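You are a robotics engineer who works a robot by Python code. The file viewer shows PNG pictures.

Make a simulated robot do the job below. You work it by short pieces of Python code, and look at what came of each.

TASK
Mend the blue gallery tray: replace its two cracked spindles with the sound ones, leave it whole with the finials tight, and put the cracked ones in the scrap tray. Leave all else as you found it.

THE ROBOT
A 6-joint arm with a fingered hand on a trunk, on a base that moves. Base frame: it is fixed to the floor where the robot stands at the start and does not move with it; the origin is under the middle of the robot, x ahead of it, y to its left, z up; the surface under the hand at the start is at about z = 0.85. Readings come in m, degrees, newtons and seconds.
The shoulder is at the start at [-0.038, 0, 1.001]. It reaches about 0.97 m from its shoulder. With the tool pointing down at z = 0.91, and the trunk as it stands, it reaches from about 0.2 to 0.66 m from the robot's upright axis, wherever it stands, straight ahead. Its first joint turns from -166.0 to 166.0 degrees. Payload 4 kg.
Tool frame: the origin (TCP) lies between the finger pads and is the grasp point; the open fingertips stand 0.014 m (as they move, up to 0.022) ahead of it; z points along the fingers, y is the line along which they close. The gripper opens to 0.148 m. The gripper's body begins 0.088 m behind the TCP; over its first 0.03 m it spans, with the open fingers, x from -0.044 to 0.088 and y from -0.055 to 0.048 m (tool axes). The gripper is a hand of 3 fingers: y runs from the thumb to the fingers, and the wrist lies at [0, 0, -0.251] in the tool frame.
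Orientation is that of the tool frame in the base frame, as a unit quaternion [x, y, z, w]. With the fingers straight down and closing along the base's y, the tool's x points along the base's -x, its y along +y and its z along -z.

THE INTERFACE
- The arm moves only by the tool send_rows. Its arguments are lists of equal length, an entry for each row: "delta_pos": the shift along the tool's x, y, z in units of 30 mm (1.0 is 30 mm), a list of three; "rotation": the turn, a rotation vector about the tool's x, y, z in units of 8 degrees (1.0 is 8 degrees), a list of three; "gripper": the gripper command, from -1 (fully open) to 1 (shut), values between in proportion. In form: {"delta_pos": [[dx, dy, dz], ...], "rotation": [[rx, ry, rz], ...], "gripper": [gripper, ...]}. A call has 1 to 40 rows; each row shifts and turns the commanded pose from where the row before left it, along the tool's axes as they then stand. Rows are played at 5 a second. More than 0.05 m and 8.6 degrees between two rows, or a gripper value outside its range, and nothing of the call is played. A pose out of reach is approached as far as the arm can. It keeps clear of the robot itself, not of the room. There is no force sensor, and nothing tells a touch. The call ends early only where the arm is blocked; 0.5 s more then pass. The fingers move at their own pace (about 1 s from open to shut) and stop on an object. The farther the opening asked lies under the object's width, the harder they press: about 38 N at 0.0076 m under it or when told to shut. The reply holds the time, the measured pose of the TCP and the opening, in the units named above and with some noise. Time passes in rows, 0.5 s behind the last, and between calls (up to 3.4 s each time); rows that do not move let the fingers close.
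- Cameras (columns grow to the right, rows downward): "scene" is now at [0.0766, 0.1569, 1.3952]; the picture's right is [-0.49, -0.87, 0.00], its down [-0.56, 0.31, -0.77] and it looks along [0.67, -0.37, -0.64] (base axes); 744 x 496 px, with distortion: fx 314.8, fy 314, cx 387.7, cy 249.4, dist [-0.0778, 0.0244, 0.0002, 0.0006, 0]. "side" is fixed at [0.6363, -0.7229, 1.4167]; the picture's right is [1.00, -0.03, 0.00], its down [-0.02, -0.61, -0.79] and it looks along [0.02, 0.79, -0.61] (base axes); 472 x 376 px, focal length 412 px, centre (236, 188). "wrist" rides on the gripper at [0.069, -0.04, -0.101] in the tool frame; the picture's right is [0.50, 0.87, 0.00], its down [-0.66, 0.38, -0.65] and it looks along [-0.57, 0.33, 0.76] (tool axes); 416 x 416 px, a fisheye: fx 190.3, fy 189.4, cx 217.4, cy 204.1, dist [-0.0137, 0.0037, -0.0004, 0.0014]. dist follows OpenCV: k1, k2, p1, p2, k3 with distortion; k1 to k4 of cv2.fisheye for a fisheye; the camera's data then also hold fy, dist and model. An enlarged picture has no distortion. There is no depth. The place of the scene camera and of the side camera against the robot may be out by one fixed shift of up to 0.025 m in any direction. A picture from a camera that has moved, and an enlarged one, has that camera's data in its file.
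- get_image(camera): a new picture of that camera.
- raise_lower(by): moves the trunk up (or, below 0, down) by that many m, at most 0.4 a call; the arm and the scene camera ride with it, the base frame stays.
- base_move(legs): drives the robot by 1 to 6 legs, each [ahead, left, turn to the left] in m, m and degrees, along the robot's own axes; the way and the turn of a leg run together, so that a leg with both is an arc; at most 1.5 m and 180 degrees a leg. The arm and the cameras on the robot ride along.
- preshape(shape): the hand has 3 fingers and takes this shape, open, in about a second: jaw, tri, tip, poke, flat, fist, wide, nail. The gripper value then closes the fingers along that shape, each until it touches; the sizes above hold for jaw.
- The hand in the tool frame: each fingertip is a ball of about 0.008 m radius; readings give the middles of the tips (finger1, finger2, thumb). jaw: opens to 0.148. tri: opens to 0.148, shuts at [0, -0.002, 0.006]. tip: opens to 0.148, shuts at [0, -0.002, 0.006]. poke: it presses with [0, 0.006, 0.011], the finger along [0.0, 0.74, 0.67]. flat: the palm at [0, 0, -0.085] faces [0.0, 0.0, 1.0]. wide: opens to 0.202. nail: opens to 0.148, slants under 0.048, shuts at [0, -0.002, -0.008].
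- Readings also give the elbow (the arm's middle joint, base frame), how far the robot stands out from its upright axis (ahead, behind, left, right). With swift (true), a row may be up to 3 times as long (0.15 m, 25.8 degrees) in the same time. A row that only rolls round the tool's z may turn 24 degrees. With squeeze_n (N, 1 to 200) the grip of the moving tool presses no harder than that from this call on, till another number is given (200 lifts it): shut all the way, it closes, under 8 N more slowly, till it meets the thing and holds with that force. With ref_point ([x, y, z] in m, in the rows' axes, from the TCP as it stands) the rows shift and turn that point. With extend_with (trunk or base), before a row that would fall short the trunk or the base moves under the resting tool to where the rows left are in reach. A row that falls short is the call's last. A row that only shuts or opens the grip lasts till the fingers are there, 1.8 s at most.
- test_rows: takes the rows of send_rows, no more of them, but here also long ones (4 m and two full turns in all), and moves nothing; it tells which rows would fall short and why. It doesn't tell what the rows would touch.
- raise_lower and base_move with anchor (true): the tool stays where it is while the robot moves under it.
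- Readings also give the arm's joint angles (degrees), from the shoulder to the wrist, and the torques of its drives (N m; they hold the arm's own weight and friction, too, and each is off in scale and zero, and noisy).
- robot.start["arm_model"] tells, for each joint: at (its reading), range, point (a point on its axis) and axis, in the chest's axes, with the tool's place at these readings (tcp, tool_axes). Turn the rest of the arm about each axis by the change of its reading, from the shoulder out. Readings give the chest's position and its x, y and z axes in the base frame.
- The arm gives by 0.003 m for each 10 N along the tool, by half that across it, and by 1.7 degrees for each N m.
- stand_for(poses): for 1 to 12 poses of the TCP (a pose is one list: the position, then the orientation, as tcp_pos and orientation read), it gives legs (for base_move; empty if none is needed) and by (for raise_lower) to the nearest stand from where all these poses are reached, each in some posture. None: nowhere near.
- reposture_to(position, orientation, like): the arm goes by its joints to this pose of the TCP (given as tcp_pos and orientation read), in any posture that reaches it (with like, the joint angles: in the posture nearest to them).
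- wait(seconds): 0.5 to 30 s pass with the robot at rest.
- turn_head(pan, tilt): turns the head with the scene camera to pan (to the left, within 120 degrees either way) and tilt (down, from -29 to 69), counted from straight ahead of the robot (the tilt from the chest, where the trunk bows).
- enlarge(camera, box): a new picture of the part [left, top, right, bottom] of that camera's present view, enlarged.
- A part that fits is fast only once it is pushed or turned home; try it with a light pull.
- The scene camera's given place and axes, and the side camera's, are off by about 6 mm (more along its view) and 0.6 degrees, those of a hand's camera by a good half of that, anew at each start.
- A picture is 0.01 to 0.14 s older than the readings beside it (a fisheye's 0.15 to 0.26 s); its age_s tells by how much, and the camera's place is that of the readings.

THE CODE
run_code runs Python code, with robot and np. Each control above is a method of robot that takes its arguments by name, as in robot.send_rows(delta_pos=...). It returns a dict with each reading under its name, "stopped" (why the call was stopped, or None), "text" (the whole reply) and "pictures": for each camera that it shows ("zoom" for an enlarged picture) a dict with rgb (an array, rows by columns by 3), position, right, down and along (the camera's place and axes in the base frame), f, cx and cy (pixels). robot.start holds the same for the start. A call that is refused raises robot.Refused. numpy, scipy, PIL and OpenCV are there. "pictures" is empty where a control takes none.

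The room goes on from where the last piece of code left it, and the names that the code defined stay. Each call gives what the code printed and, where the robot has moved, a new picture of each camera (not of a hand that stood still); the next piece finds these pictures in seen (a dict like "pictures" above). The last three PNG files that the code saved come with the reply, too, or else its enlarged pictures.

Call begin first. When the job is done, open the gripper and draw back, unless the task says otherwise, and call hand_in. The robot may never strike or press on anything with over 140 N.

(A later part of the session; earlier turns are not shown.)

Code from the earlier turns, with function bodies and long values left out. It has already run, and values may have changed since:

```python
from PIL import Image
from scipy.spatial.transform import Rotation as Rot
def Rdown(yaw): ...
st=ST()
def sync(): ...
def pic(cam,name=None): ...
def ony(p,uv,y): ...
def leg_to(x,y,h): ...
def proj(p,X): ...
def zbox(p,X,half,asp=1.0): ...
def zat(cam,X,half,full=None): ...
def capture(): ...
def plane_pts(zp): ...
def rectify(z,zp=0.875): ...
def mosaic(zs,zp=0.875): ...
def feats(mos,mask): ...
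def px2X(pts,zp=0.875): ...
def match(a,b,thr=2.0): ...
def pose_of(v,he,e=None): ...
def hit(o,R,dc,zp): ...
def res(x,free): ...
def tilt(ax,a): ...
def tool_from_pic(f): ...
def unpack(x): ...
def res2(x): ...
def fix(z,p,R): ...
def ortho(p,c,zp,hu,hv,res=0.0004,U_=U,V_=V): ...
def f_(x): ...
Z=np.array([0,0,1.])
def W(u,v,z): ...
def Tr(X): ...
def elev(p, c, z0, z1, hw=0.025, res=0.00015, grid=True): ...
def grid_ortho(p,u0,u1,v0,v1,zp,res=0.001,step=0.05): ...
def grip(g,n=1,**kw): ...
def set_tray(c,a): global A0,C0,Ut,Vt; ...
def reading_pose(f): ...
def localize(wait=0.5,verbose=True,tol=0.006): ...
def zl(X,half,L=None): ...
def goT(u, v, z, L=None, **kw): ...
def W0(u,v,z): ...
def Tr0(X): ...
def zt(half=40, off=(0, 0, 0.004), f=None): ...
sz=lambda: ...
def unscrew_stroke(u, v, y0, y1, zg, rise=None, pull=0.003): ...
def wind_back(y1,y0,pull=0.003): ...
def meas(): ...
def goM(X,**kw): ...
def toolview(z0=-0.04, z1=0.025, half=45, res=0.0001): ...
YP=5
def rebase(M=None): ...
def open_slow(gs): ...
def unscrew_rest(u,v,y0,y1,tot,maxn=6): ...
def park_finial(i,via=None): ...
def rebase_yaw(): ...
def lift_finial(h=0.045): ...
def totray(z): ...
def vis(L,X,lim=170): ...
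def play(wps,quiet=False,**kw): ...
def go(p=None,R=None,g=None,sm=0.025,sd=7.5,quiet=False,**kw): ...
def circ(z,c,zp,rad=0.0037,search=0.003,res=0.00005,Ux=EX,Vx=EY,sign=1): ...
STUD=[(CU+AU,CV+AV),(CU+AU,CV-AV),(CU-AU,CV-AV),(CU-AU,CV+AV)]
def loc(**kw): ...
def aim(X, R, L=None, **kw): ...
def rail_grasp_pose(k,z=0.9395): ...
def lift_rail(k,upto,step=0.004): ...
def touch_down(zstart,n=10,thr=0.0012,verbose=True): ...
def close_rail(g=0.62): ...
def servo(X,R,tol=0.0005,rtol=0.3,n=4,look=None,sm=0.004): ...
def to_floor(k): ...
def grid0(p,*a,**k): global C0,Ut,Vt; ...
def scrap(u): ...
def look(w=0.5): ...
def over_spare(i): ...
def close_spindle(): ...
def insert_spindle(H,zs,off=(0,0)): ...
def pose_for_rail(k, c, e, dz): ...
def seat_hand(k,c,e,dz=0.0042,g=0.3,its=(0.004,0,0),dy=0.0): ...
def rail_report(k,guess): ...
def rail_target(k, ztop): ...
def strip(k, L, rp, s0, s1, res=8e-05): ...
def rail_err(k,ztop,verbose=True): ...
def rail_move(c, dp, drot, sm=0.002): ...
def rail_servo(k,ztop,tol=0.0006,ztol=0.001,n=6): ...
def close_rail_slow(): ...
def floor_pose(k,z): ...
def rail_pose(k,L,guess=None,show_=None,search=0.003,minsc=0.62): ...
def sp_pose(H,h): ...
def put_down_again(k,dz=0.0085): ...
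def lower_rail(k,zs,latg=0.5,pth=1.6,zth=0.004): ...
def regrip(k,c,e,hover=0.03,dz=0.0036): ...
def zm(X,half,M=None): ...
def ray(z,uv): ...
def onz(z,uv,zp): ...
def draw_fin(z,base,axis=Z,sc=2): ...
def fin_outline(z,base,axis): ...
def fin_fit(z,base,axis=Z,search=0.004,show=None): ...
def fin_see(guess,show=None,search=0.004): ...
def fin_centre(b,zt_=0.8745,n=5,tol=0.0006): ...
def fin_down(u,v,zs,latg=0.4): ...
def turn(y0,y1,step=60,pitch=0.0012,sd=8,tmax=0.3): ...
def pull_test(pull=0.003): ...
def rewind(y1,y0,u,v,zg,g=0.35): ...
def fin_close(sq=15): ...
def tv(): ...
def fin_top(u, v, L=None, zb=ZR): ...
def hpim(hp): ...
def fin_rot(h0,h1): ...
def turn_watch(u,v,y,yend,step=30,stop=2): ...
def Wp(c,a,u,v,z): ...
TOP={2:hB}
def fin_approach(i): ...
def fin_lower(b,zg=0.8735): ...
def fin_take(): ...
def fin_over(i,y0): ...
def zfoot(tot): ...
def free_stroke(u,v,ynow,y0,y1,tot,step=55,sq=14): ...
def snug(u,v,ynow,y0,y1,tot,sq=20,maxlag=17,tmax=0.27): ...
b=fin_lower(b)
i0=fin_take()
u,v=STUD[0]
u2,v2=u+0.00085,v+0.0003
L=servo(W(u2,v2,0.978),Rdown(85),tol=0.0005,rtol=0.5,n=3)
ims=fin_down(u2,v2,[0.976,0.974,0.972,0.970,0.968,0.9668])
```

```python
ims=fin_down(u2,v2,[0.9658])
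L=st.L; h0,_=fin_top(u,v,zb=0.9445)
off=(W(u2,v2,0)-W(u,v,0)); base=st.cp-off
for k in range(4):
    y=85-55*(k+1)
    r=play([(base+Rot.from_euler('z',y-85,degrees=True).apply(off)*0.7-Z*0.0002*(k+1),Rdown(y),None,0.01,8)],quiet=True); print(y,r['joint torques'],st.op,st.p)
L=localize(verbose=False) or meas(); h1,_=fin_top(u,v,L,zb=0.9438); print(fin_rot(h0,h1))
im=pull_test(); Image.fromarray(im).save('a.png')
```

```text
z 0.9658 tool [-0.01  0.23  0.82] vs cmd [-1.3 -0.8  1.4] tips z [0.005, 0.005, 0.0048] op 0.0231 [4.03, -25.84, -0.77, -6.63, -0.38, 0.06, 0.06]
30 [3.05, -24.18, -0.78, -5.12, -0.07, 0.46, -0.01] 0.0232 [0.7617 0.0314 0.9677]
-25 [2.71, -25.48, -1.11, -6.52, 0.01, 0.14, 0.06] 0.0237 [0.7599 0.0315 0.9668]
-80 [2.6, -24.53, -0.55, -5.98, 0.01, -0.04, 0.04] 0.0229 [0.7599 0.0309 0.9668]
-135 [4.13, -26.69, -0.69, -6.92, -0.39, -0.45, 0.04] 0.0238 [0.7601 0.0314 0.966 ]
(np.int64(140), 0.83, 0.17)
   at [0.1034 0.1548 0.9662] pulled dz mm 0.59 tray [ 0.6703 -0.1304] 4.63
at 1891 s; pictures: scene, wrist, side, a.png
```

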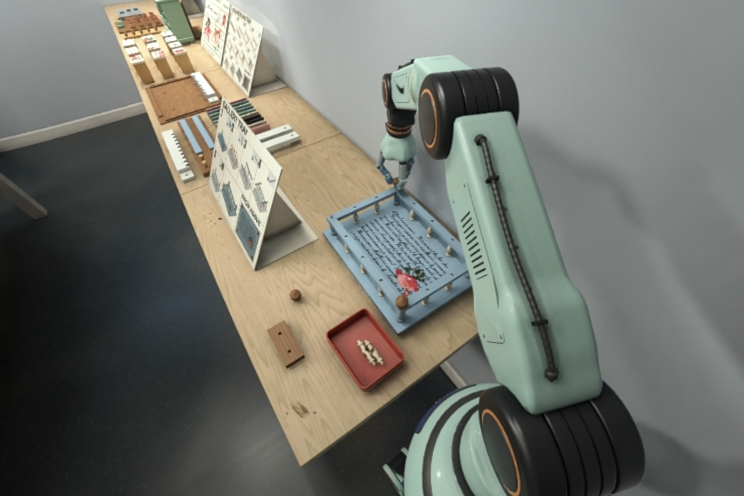

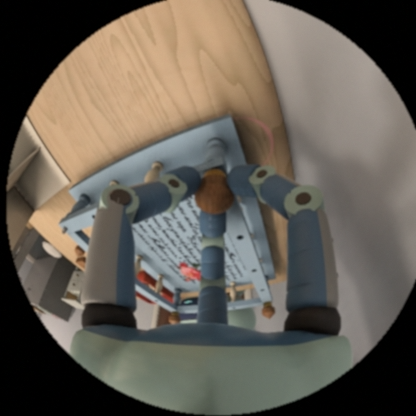

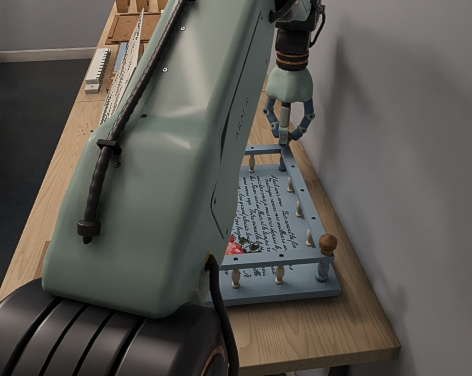

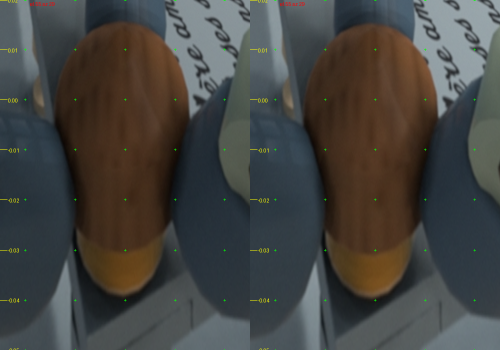

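```python
tot=220; y=-135
for k in range(3):
    y,tot,hard=free_stroke(u,v,y,85,-135,tot)
    if hard: break
if not hard: y,tot,hard=free_stroke(u,v,y,85,-55,tot,step=35)
print(y,tot,hard,st.L['tray'])
Image.fromarray(tv()).save('a.png')
```

```text
servo 0 left mm [-0.12  0.7  -0.58] deg [ 0.45 -0.47  0.12]
   (yaw,turned,score,tau7,op) [(30, -54, 0.85, 0.03, 0.0231), (-25, -56, 0.8, 0.02, 0.0225), (-80, -54, 0.83, 0.07, 0.0226), (-135, -54, 0.85, 0.02, 0.0223)] total 438
servo 1 left mm [-0.35  0.43 -0.06] deg [0.2  0.08 0.25]
   (yaw,turned,score,tau7,op) [(30, -54, 0.82, 0.05, 0.0223), (-25, -54, 0.8, 0.01, 0.0222), (-80, -56, 0.83, -0.02, 0.0222), (-135, -54, 0.85, 0.0, 0.0217)] total 656
servo 1 left mm [-0.13 -0.19 -0.36] deg [ 0.4  -0.56 -0.03]
   (yaw,turned,score,tau7,op) [(30, -54, 0.83, 0.04, 0.0223), (-25, -56, 0.81, 0.06, 0.0221), (-80, -56, 0.84, 0.05, 0.022), (-135, -52, 0.75, 0.06, 0.0214)] total 874
servo 2 left mm [0.22 0.02 0.19] deg [-0.12 -0.42  0.28]
   (yaw,turned,score,tau7,op) [(50, -34, 0.84, 0.03, 0.022), (15, -34, 0.8, -0.03, 0.022), (-20, -36, 0.82, 0.05, 0.0219), (-55, -34, 0.86, 0.08, 0.0219)] total 1012
-55 1012 False (array([ 0.6703, -0.1321]), np.float64(4.566576741360262))
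at 1977 s; pictures: scene, wrist, side, a.png
```

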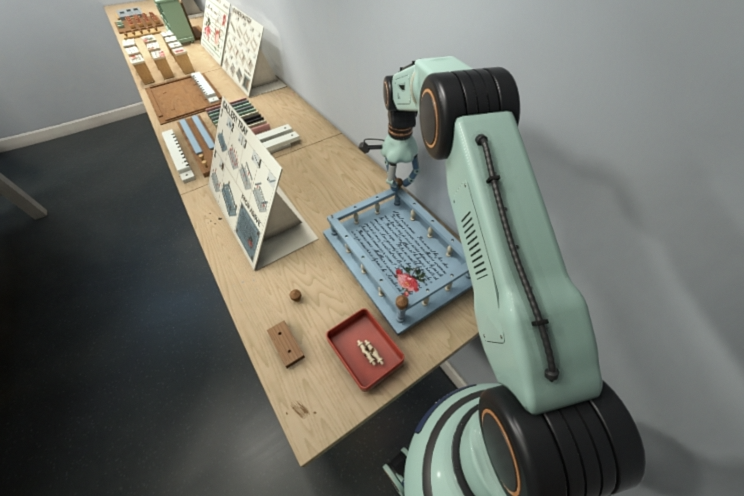

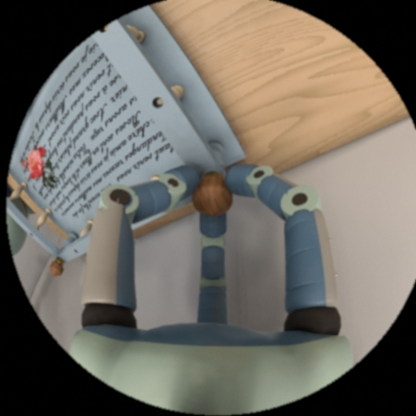

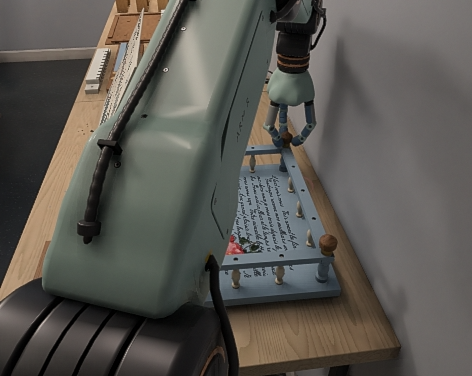

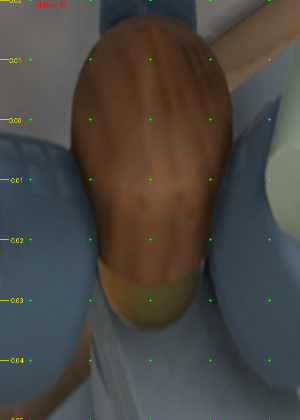

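```python
y,tot,done=snug(u,v,y,85,-135,tot,sq=22); print(y,tot,done)
Image.fromarray(tv()).save('a.png')
```

```text
servo 0 left mm [ 0.47 -0.2  -0.45] deg [ 0.5  -0.49  0.05]
   yaw 65 turned 18 lag 2 score 0.82 tau7 0.04 op 0.0217
   yaw 45 turned 38 lag 2 score 0.81 tau7 0.05 op 0.0219
   yaw 25 turned 56 lag 4 score 0.77 tau7 0.05 op 0.0220
   yaw 5 turned 74 lag 6 score 0.77 tau7 0.13 op 0.0221
   yaw -5 turned 86 lag 4 score 0.82 tau7 0.17 op 0.0221
   yaw -15 turned 94 lag 6 score 0.81 tau7 0.25 op 0.0221
   yaw -25 turned 104 lag 6 score 0.81 tau7 0.16 op 0.0220
   yaw -35 turned 112 lag 8 score 0.80 tau7 0.19 op 0.0220
   yaw -45 turned 120 lag 10 score 0.88 tau7 0.19 op 0.0219
   yaw -55 turned 126 lag 14 score 0.77 tau7 0.20 op 0.0220
   yaw -65 turned 134 lag 16 score 0.82 tau7 0.23 op 0.0218
   yaw -75 turned 134 lag 26 score 0.80 tau7 0.23 op 0.0216
   total 1146
-66.0 1146 True
at 2007 s; pictures: scene, wrist, side, a.png
```

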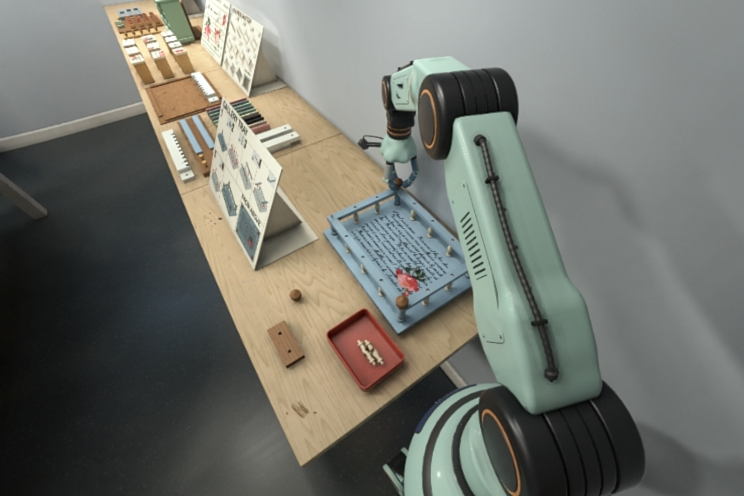

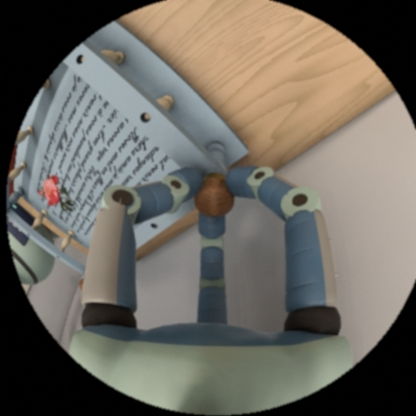

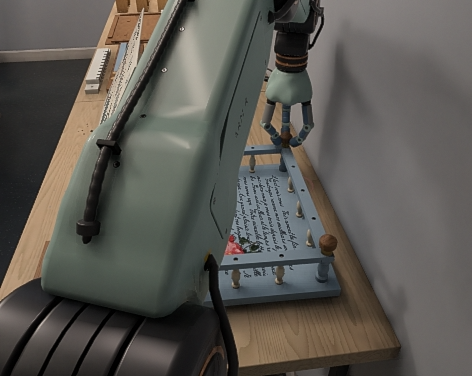

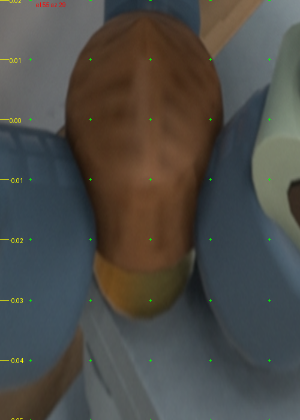

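```python
y,tot,done=snug(u,v,y,0,-40,tot,sq=24,maxlag=19,tmax=0.28); print(y,tot,done)
Image.fromarray(tv()).save('a.png')
```

```text
servo 0 left mm [ 0.04 -0.17  0.22] deg [ 0.35 -0.5   0.27]
   yaw -20 turned 2 lag 18 score 0.76 tau7 0.16 op 0.0222
   yaw -30 turned 14 lag 16 score 0.74 tau7 0.29 op 0.0219
   total 1160
-21.0 1160 True
at 2020 s; pictures: scene, wrist, side, a.png
```

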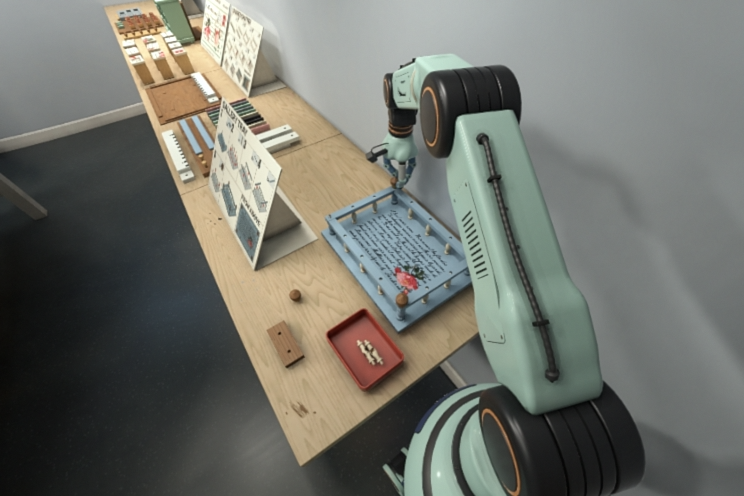

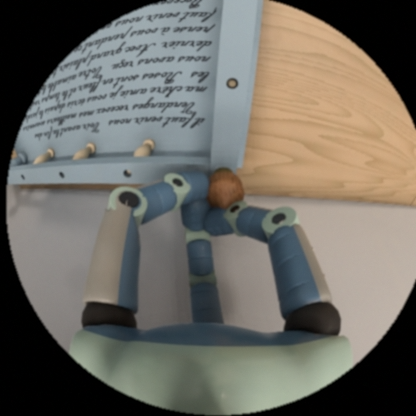

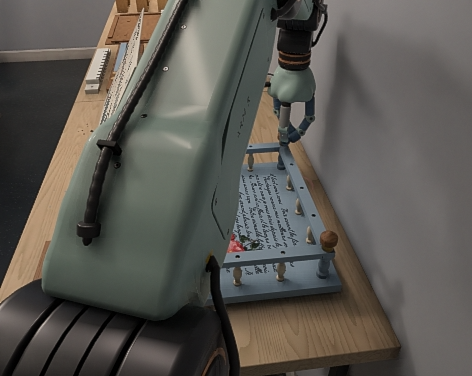

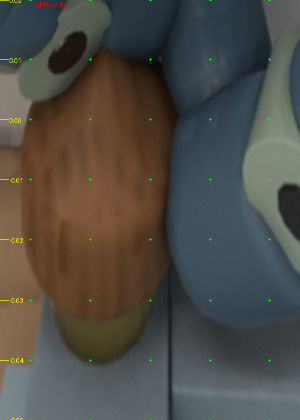

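```python
print(st.op,st.r['fingertips'],st.r['joint torques'])
L=loc(); print(L['tray'])
for k in range(4):
    go(st.cp+Z*0.006,None,sm=0.002,quiet=True,squeeze_n=8); L=loc(); print(L['tray'],st.op)
go(st.cp+Z*0.025,None,sm=0.006,quiet=True)
grip(0.38,5); rebase(look()); L=loc(); set_tray(*L['tray']); L=loc(); print(L['tray'])
Image.fromarray(zat('side',W(u,v,0.95),25)['rgb']).resize((944,752),Image.BICUBIC).save('b.png')
```

```text
0.0046 [[-0.0131, 0.0068, -0.0067], [-0.0085, -0.0082, 0.0001], [-0.0001, -0.011, 0.0042]] [0.3, -23.27, -0.94, -5.28, 0.86, -0.28, 0.03]
loc n 563 tool in tray [0.1162 0.1445 0.9696] yaw-A0 -28.05 tilt [0.06 0.19] | vs reading mm [10.5 -9.2  0.6] deg [ 0.03 -0.02 -2.33] | vs cmd [12.9 -9.2  7.4]
(array([ 0.6652, -0.1255]), np.float64(6.861094199848926))
loc n 605 tool in tray [0.1166 0.1436 0.9717] yaw-A0 -28.43 tilt [-0.24 -0.2 ] | vs reading mm [12.4 -9.5  0.3] deg [-0.07  0.03 -2.83] | vs cmd [ 13.4 -10.1   3.5]
(array([ 0.6646, -0.1261]), np.float64(7.359403682325809)) 0.0013
loc n 599 tool in tray [0.1161 0.1429 0.9758] yaw-A0 -28.53 tilt [-0.34 -0.35] | vs reading mm [ 12.7 -10.8   0.6] deg [-0.01  0.04 -2.87] | vs cmd [ 13.  -10.8   1.6]
(array([ 0.6644, -0.1249]), np.float64(7.399773866420215)) 0.0002
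loc n 607 tool in tray [0.1165 0.1426 0.9801] yaw-A0 -28.52 tilt [-0.35 -0.36] | vs reading mm [ 12.7 -10.8  -0.4] deg [-0.    0.05 -2.85] | vs cmd [ 13.4 -11.1  -0.1]
(array([ 0.6643, -0.1248]), np.float64(7.377104113568638)) 0.0002
loc n 612 tool in tray [0.117  0.1427 0.9864] yaw-A0 -28.55 tilt [-0.45 -0.35] | vs reading mm [ 12.2 -10.6  -0.2] deg [ 0.01  0.11 -2.91] | vs cmd [ 13.8 -11.    0.2]
(array([ 0.665 , -0.1252]), np.float64(7.437009702307389)) 0.0002
loc n 557 tool in tray [0.1161 0.143  1.0108] yaw-A0 -28.55 tilt [-0.39 -0.33] | vs reading mm [ 12.6 -10.2   0.1] deg [ 0.01  0.03 -2.92] | vs cmd [ 12.6 -10.2   0.1]
loc n 522 tool in tray [0.1161 0.1431 1.0107] yaw-A0 -28.55 tilt [-0.41 -0.34] | vs reading mm [-0.  0. -0.] deg [-0.01  0.05  0.  ] | vs cmd [ 0.1  0.  -0. ]
(array([ 0.6646, -0.1256]), np.float64(7.442402244065054))
at 2032 s; pictures: scene, wrist, side, b.png
```

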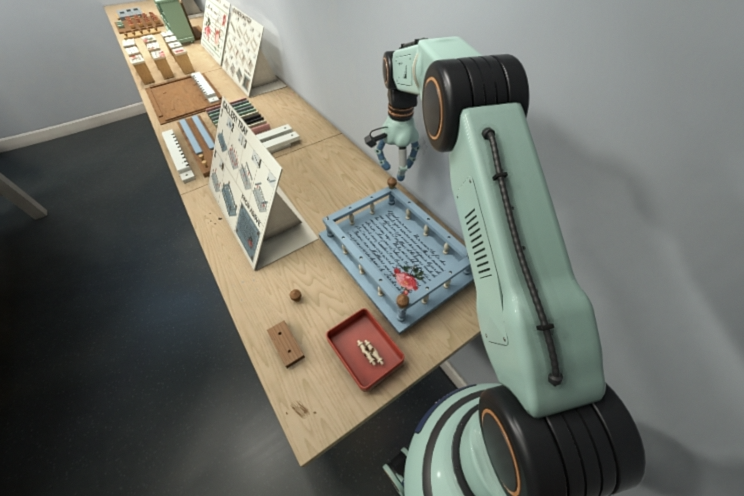

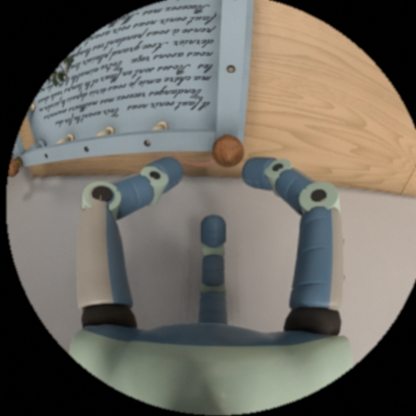

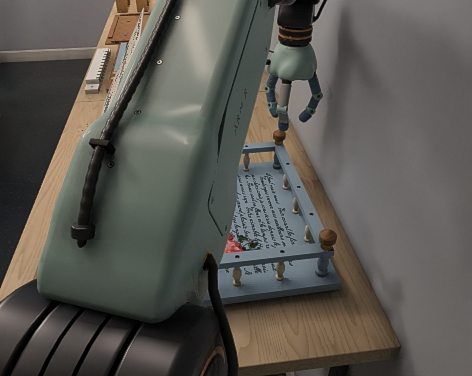

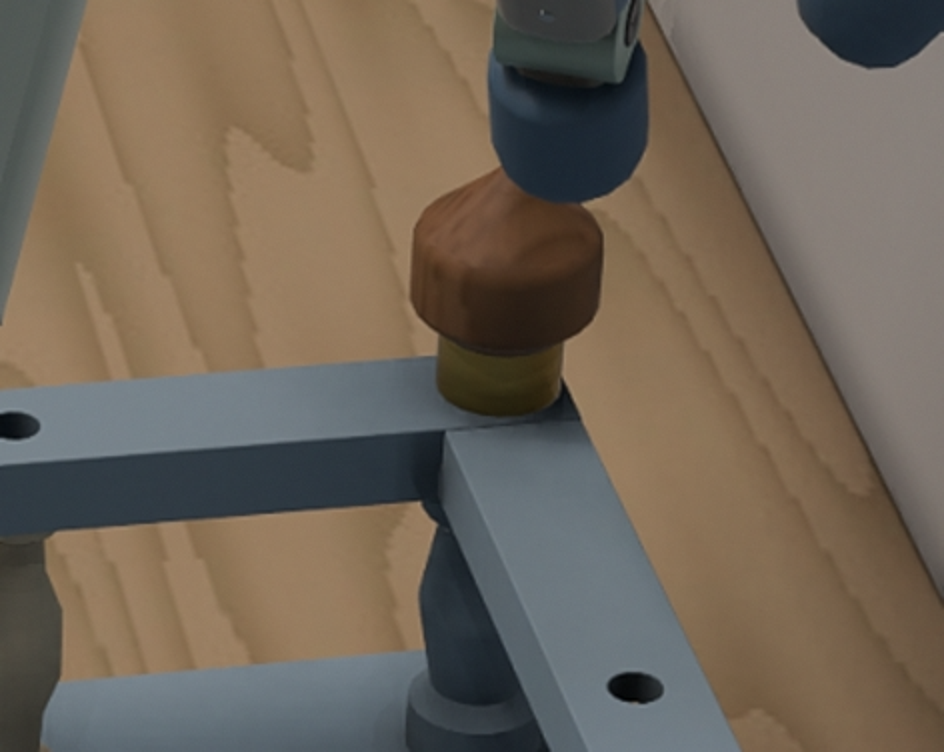

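```python
Image.fromarray(zat('scene',W(-0.125,0.175,0.86),25)['rgb']).save('c.png')
u,v=STUD[0]
go(W(u,v,1.0),Rdown(20),sm=0.008,quiet=True)
L=servo(W(u,v,0.98),Rdown(20),tol=0.001,rtol=0.8,n=2)
L=servo(W(u,v,0.9628),Rdown(20),tol=0.0008,rtol=0.8,n=3)
hA,_=fin_top(u,v); fin_close(18); print(st.op)
for y in (10,2):
    r=play([(None,Rdown(y),None,0.01,6)],quiet=True); L=loc(verbose=False); print(y,fin_rot(hA,fin_top(u,v)[0]),r['joint torques'][6],st.op)
r=play([(None,Rdown(17),None,0.01,6)],quiet=True); L=loc(verbose=False); print(fin_rot(hA,fin_top(u,v)[0]),r['joint torques'][6],st.op)
Image.fromarray(tv()).save('a.png')
```

```text
servo 1 left mm [-0.05  0.44  0.16] deg [ 0.34 -0.46  0.25]
servo 1 left mm [-0.15  0.33  0.74] deg [ 0.39 -0.46  0.23]
0.0232
10 (np.int64(-2), 0.78, 0.18) 0.1 0.0231
2 (np.int64(-2), 0.76, 0.14) 0.19 0.0231
(np.int64(0), 0.81, 0.2) 0.14 0.0239
at 2046 s; pictures: scene, wrist, side, c.png, a.png
```

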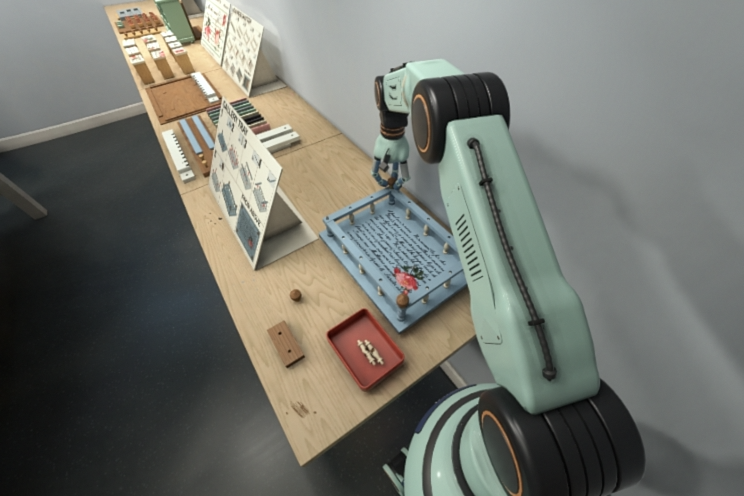

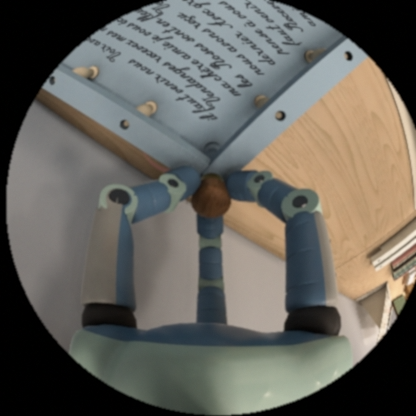

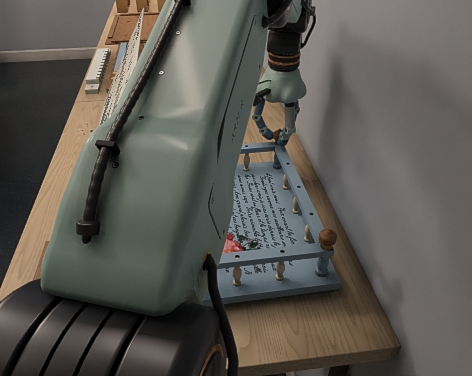

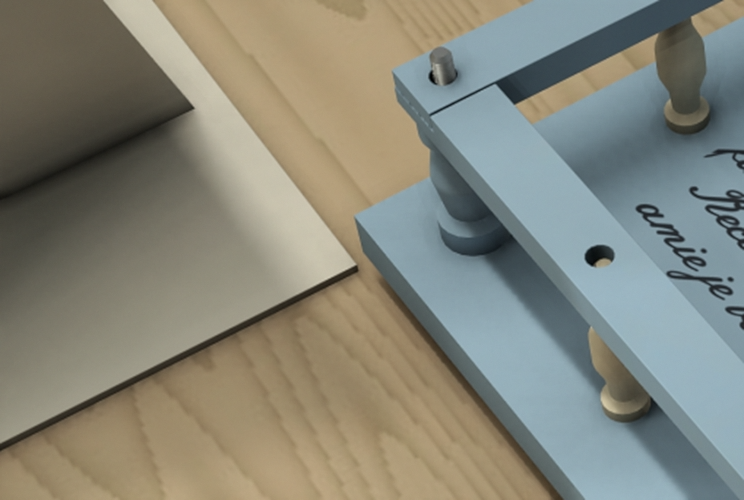

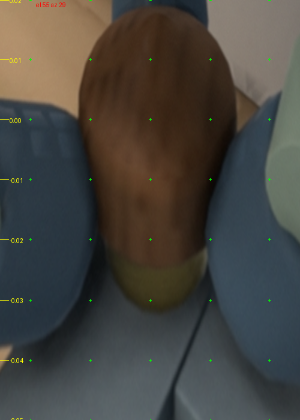

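```python
rewind(17,20,u,v,0.9632); hA,_=fin_top(u,v); fin_close(14)
tgt=Wp([0.670,-0.130],4.6,u,v,0.963); d=(tgt-W(u,v,0.963))*[1,1,0]; print(d)
for k in range(2):
    go(st.cp+d/2*1.12,None,sm=0.002,quiet=True); L=localize(verbose=False)
    if L: set_tray(*L['tray']); print(L['tray'],st.op,st.r['joint torques'])
    if st.op<0.018: raise RuntimeError('grip lost')
go(st.cp-d/np.linalg.norm(d)*0.0025,None,sm=0.001,quiet=True)
open_slow([0.7,0.6,0.5,0.4,0.38,0.38]); L=loc(); set_tray(*L['tray']); L=loc(verbose=False)
TOP[0],_=fin_top(u,v); print('finial turned',fin_rot(hA,TOP[0]))
go(st.cp+Z*0.06,None,sm=0.008,quiet=True)
go(W(0,0,1.03),None,sm=0.015,quiet=True)
b=fin_approach(3)
b=fin_lower(b)
```

```text
servo 1 left mm [ 0.71 -0.03 -0.33] deg [ 0.31 -0.05  0.04]
[ 0.0135 -0.009   0.    ]
(array([ 0.6686, -0.1256]), np.float64(6.105013170241204)) 0.0217 [3.59, -27.17, -1.08, -6.73, -0.45, 0.14, 0.04]
(array([ 0.6719, -0.1283]), np.float64(4.661521309530721)) 0.0217 [3.63, -26.65, -1.21, -6.16, -0.33, 0.72, 0.02]
loc n 277 tool in tray [0.1025 0.1531 0.9644] yaw-A0 15.28 tilt [-0.07 -0.31] | vs reading mm [-0.1 -0.7  0.7] deg [-0.   -0.   -0.04] | vs cmd [ 0.7 -0.1  1.6]
finial turned (np.int64(0), 0.92, 0.17)
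yaw rebased -0.15
   finial from TCP mm [ -2.25   0.02 -56.18] score 85 at [ 0.3903 -0.1128  0.8505] tilt [-0.33 -0.22]
   finial from TCP mm [  2.51   0.69 -38.94] score 68 at [ 0.3921 -0.1127  0.8505] tilt [-0.03  0.26]
   finial from TCP mm [  0.41  -0.55 -23.77] score 59 at [ 0.3908 -0.1138  0.8505] tilt [-0.26 -0.38]
at 2079 s; pictures: scene, wrist, side, a.png
```

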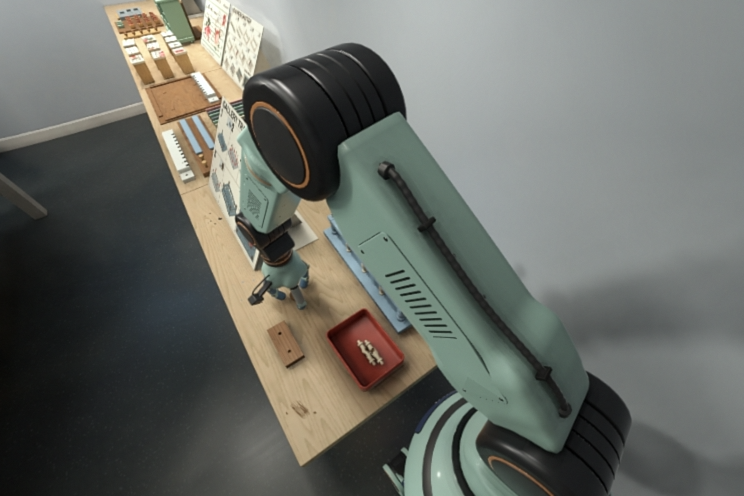

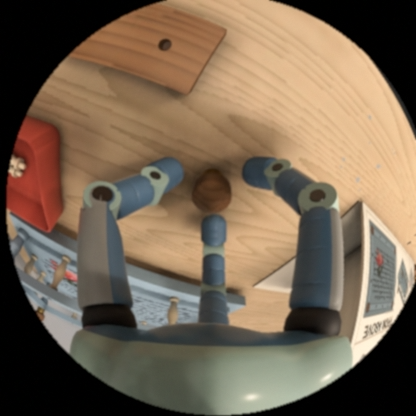

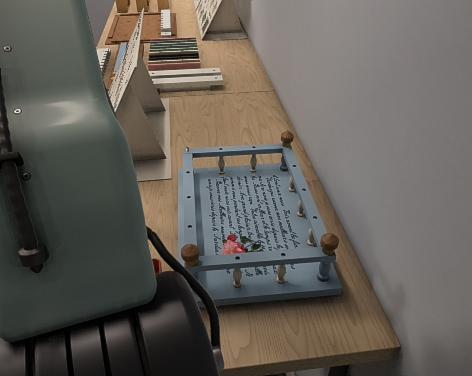

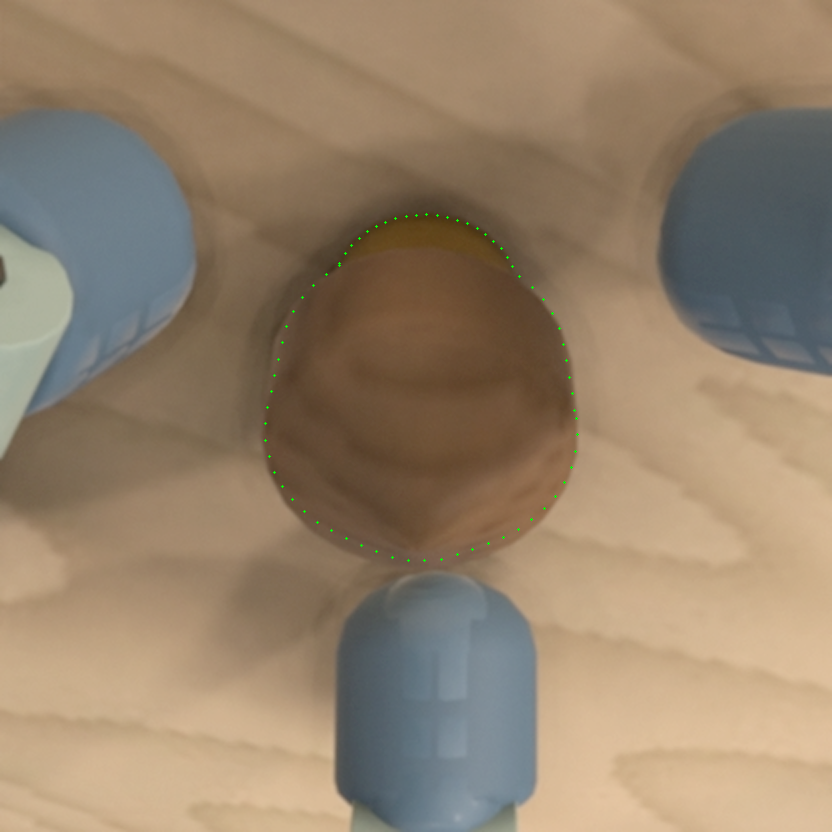

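```python
i0=fin_take(); Image.fromarray(i0).save('c.png')
u,v=STUD[3]
go(W0(-0.25,-0.02,1.025),Rdown(YP),sm=0.015,quiet=True)
go(W(-0.03,0.02,1.025),Rdown(YP),sm=0.015,quiet=True)
go(None,Rdown(135),sd=12,quiet=True)
rebase(look())
go(W(-0.05,0.08,0.997),None,sm=0.01,quiet=True)
go(W(u,v,0.995),Rdown(160),sm=0.008,sd=3)
fin_over(3,160)
```

```text
0.0236 [[0.016, 0.0093, 0.0058], [-0.0157, 0.0088, 0.006], [0.0001, -0.0196, 0.0043]]
t 2099.4 p [0.5542 0.0153 0.9939] err mm [-0.4 -2.4 -1.1] rot err [-0.09  0.13  0.08] yaw 160.1 op 0.0222 q [5.1, 43.0, 0.0, 74.2, 0.6, 58.7, -159.6] tau [2.09, -23.65, -0.84, -5.97, -0.06, -0.03, -0.02]  
loc n 403 tool in tray [-0.1048  0.1535  0.9938] yaw-A0 155.35 tilt [-0.21 -0.04] | vs reading mm [0.3 1.3 0.2] deg [-0.03  0.06  0.01] | vs cmd [0.3 1.3 0.2]
servo 5 left mm [-0.26  0.47 -0.59] deg [ 0.04 -0.16 -0.03]
[-0.105   0.154   0.9796]
at 2107 s; pictures: scene, wrist, side, c.png, a.png, b.png
```

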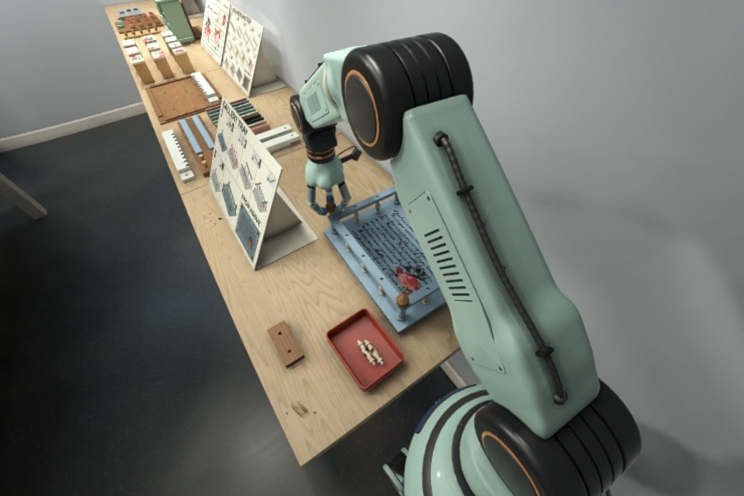

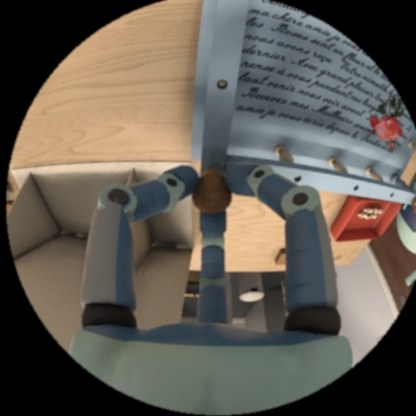

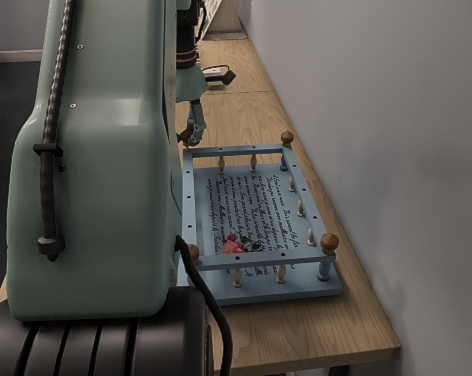

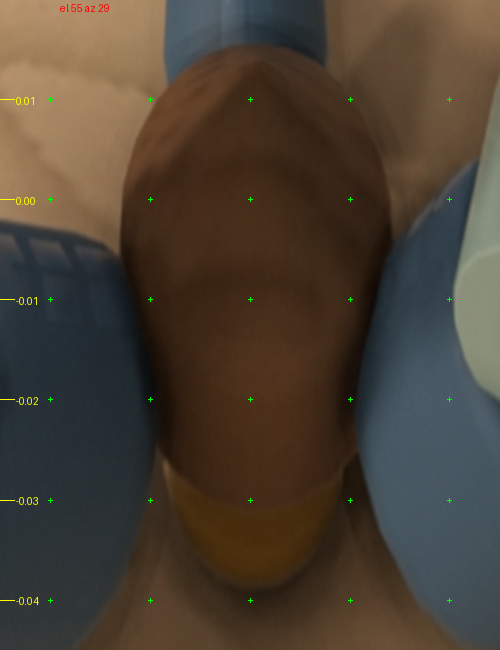

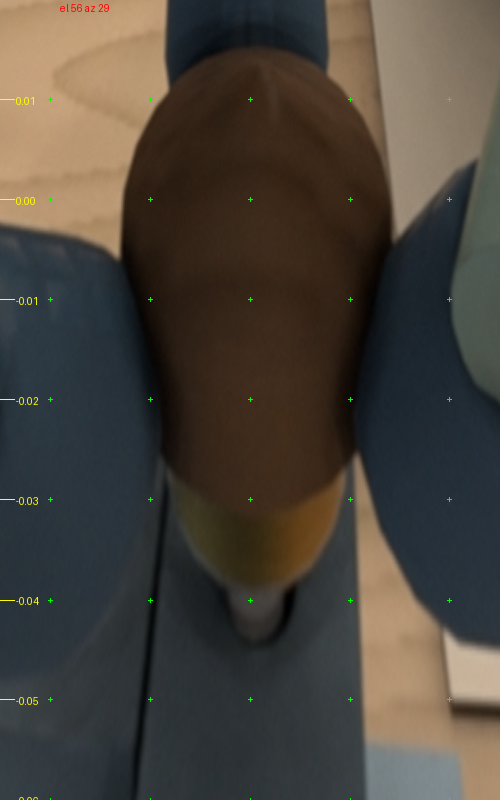

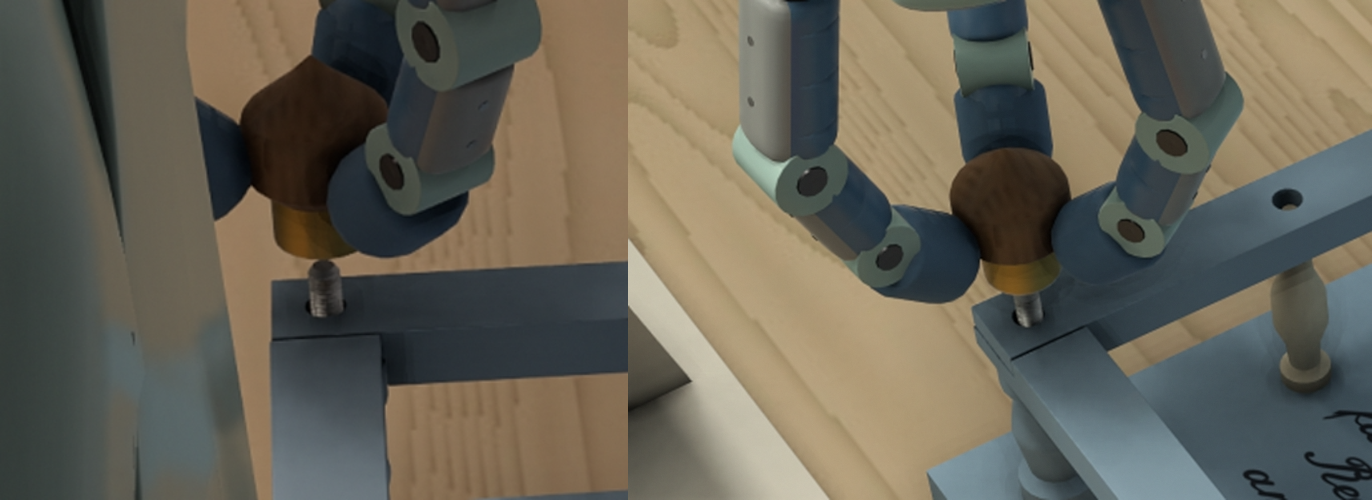

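```python
u2,v2=u+0.0001,v-0.0006
ims=fin_down(u2,v2,[0.977,0.9745,0.972,0.970,0.968,0.9668,0.966])
Image.fromarray(np.hstack(ims[1:])).save('a.png')
Image.fromarray(zat('side',W(u,v,0.96),22)['rgb']).resize((944,752),Image.BICUBIC).save('b.png')
```

```text
z 0.9770 tool [-0.76  0.66 -0.3 ] vs cmd [-0.6  0.5  0.9] tips z [0.006, 0.0057, 0.0043] op 0.023 [2.5, -24.05, -1.03, -6.48, 0.03, -0.03, 0.04]
z 0.9745 tool [-0.71  0.73  0.64] vs cmd [-0.9  0.8  1.5] tips z [0.006, 0.0057, 0.0043] op 0.0229 [2.21, -23.86, -1.52, -6.15, -0.02, -0.01, 0.05]
z 0.9720 tool [ 0.03  0.11 -1.45] vs cmd [-0.4  0.6 -0.1] tips z [0.006, 0.0057, 0.0043] op 0.0229 [2.55, -24.41, -1.1, -6.34, 0.01, -0.02, 0.06]
z 0.9700 tool [0.   0.14 0.72] vs cmd [-0.5  0.6  0.6] tips z [0.006, 0.0057, 0.0043] op 0.0229 [2.32, -23.84, -0.92, -6.14, 0.0, 0.02, 0.05]
z 0.9680 tool [ 0.19 -0.28 -0.1 ] vs cmd [-0.2  0.2  0.5] tips z [0.006, 0.0057, 0.0043] op 0.0229 [2.8, -23.77, -0.81, -6.01, -0.27, 0.15, 0.04]
z 0.9668 tool [-0.39 -0.21  0.32] vs cmd [-0.8  0.2  0.8] tips z [0.006, 0.0057, 0.0043] op 0.0227 [2.41, -23.94, -0.88, -5.86, -0.09, 0.01, 0.06]
z 0.9660 tool [-0.32  0.07  0.87] vs cmd [-0.8  0.5  1.7] tips z [0.006, 0.0057, 0.0043] op 0.0229 [2.85, -22.62, -0.93, -5.9, -0.22, -0.43, 0.08]
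at 2116 s; pictures: scene, wrist, side, a.png, b.png
```

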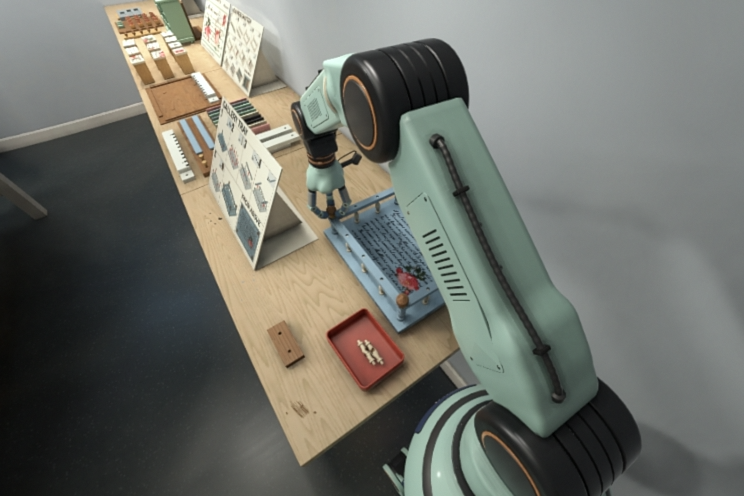

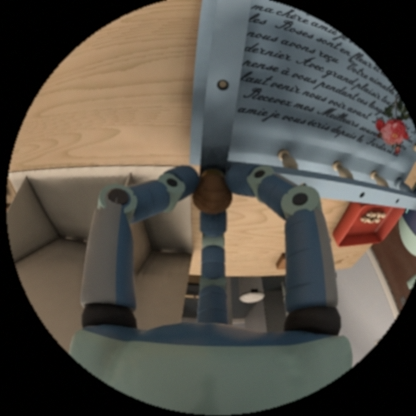

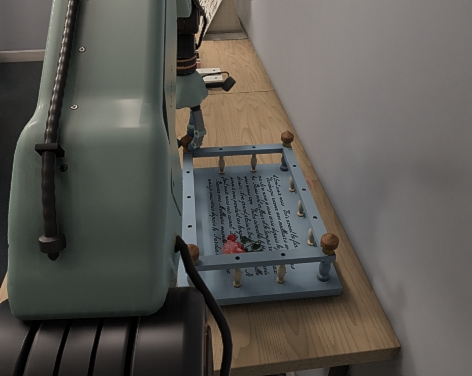

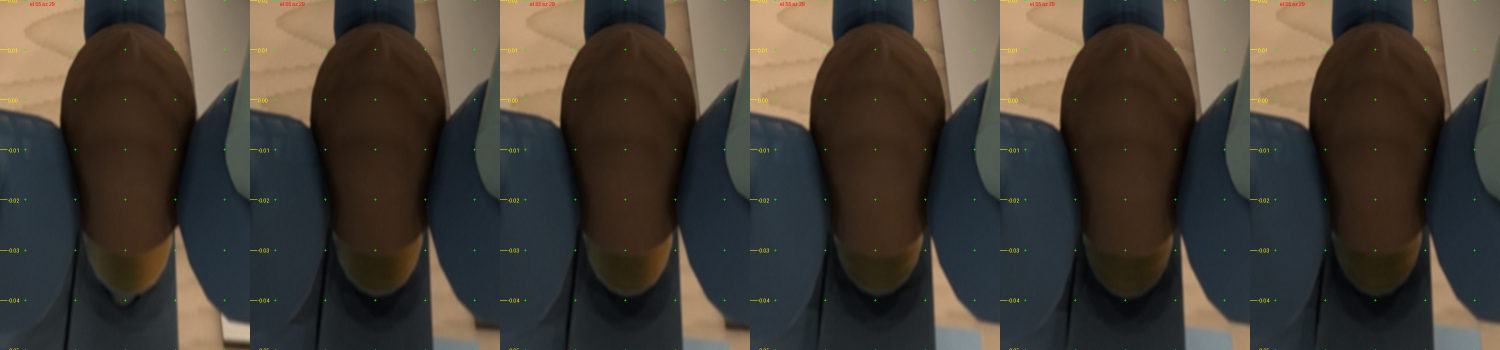

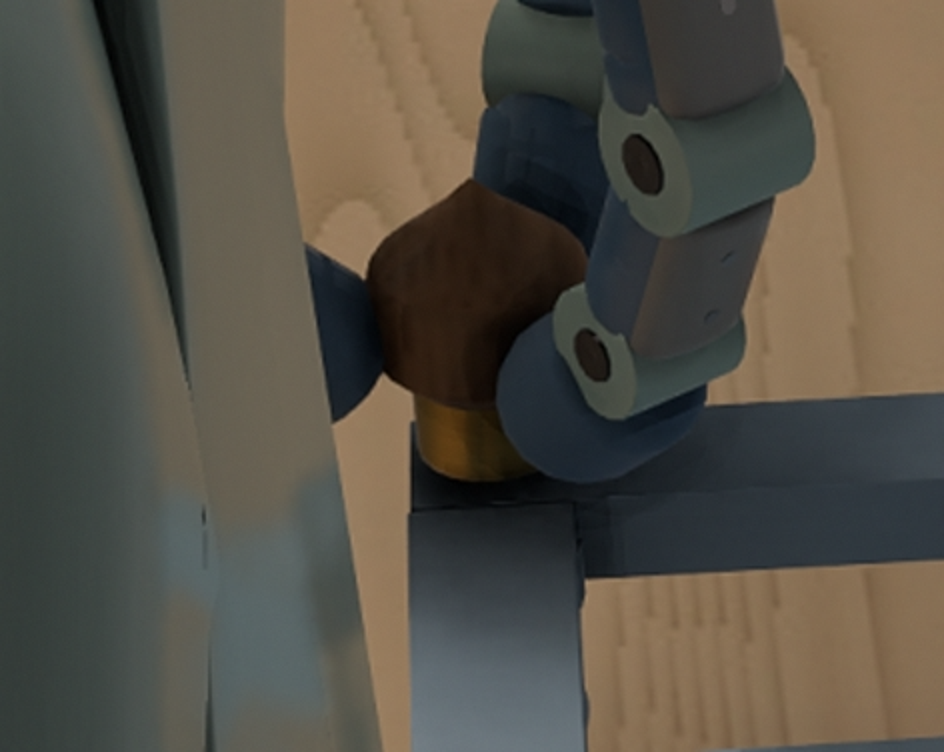

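```python
go(st.cp+Z*0.0005,None,sm=0.001,quiet=True)
L=loc(verbose=False); h0,_=fin_top(u,v,zb=0.9445)
off=(W(u2,v2,0)-W(u,v,0)); base=st.cp-off
for k in range(3):
    y=160-170/3*(k+1)
    r=play([(base+Rot.from_euler('z',y-160,degrees=True).apply(off)*0.7-Z*0.0002*(k+1),Rdown(y),None,0.01,8)],quiet=True); print(y,r['joint torques'],st.op,st.p)
L1=localize(verbose=False) or meas(); h1,_=fin_top(u,v,L1,zb=0.944); print(fin_rot(h0,h1)); i1=tv()
go(st.cp+Z*0.003,sm=0.001,quiet=True); L2=localize(verbose=False) or meas(); i2=tv()
go(st.cp-Z*0.0027,sm=0.001,quiet=True)
print('pull dz mm',(L2['p'][2]-L1['p'][2])*1000)
Image.fromarray(np.hstack([i1,i2])).save('a.png')
```

```text
103.33333333333334 [2.19, -23.45, -1.27, -6.08, 0.05, 0.04, 0.06] 0.0238 [0.5525 0.016  0.9655]
46.66666666666667 [2.79, -22.35, -0.73, -4.89, 0.06, 0.85, 0.05] 0.0241 [0.554  0.0173 0.9657]
-10.0 [1.68, -23.65, -1.24, -4.41, 0.3, 0.7, 0.02] 0.0241 [0.5539 0.0174 0.9654]
(np.int64(-168), 0.73, 0.22)
pull dz mm 0.7726905786897831
at 2125 s; pictures: scene, wrist, side, a.png
```

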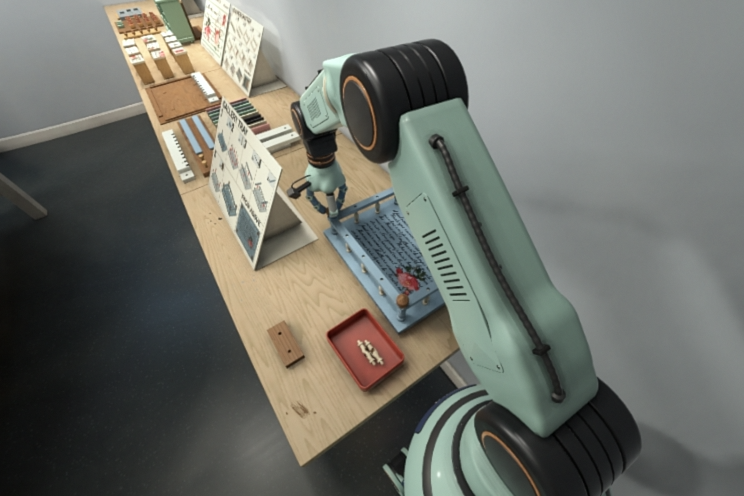

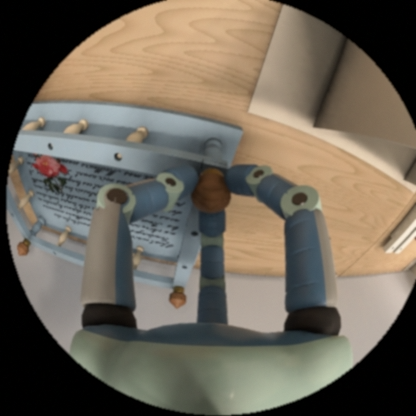

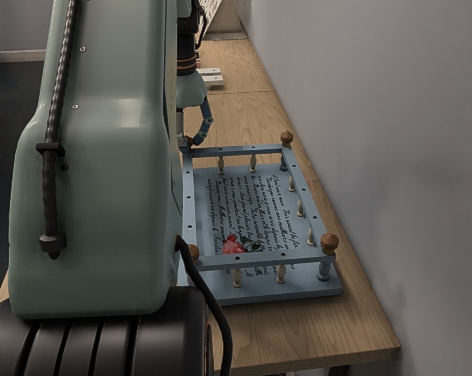

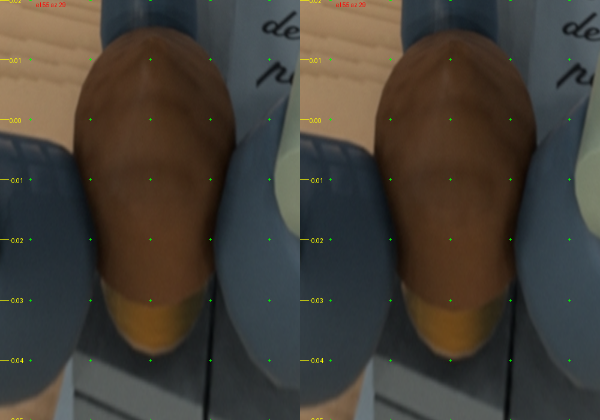

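```python
tot=168; y=-10
for k in range(5):
    y,tot,hard=free_stroke(u,v,y,160,-10,tot,step=57)
    if hard: break
print(y,tot,hard,st.L['tray'])
Image.fromarray(tv()).save('a.png')
```

```text
servo 2 left mm [ 0.37 -0.2   0.02] deg [ 0.35 -0.17 -0.13]
   (yaw,turned,score,tau7,op) [(103, -56, 0.77, 0.07, 0.0216), (46, -56, 0.81, 0.04, 0.0215), (-10, -56, 0.56, 0.06, 0.021)] total 336
servo 1 left mm [ 0.21 -0.67 -0.4 ] deg [ 0.33 -0.15 -0.25]
   (yaw,turned,score,tau7,op) [(103, -54, 0.82, 0.05, 0.0226), (46, -56, 0.8, 0.06, 0.0224), (-10, -54, 0.68, 0.12, 0.0233)] total 500
servo 1 left mm [-0.41 -0.24 -0.11] deg [ 0.4  -0.33 -0.27]
   (yaw,turned,score,tau7,op) [(103, -56, 0.73, 0.05, 0.0234), (46, -56, 0.81, 0.02, 0.0222), (-10, -54, 0.6, 0.09, 0.0227)] total 666
servo 1 left mm [ 0.21 -0.27  0.41] deg [ 0.29 -0.33 -0.54]
   (yaw,turned,score,tau7,op) [(103, -56, 0.71, 0.03, 0.0218), (46, -56, 0.77, 0.05, 0.0223), (-10, -54, 0.63, 0.06, 0.0224)] total 832
servo 1 left mm [ 0.15 -0.74 -0.17] deg [ 0.18 -0.41 -0.09]
   (yaw,turned,score,tau7,op) [(103, -56, 0.73, 0.08, 0.0225), (46, -56, 0.72, 0.06, 0.0224), (-10, -54, 0.53, 0.04, 0.0229)] total 998
-10 998 False (array([ 0.6712, -0.1275]), np.float64(4.5040717786373055))
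at 2221 s; pictures: scene, wrist, side, a.png
```

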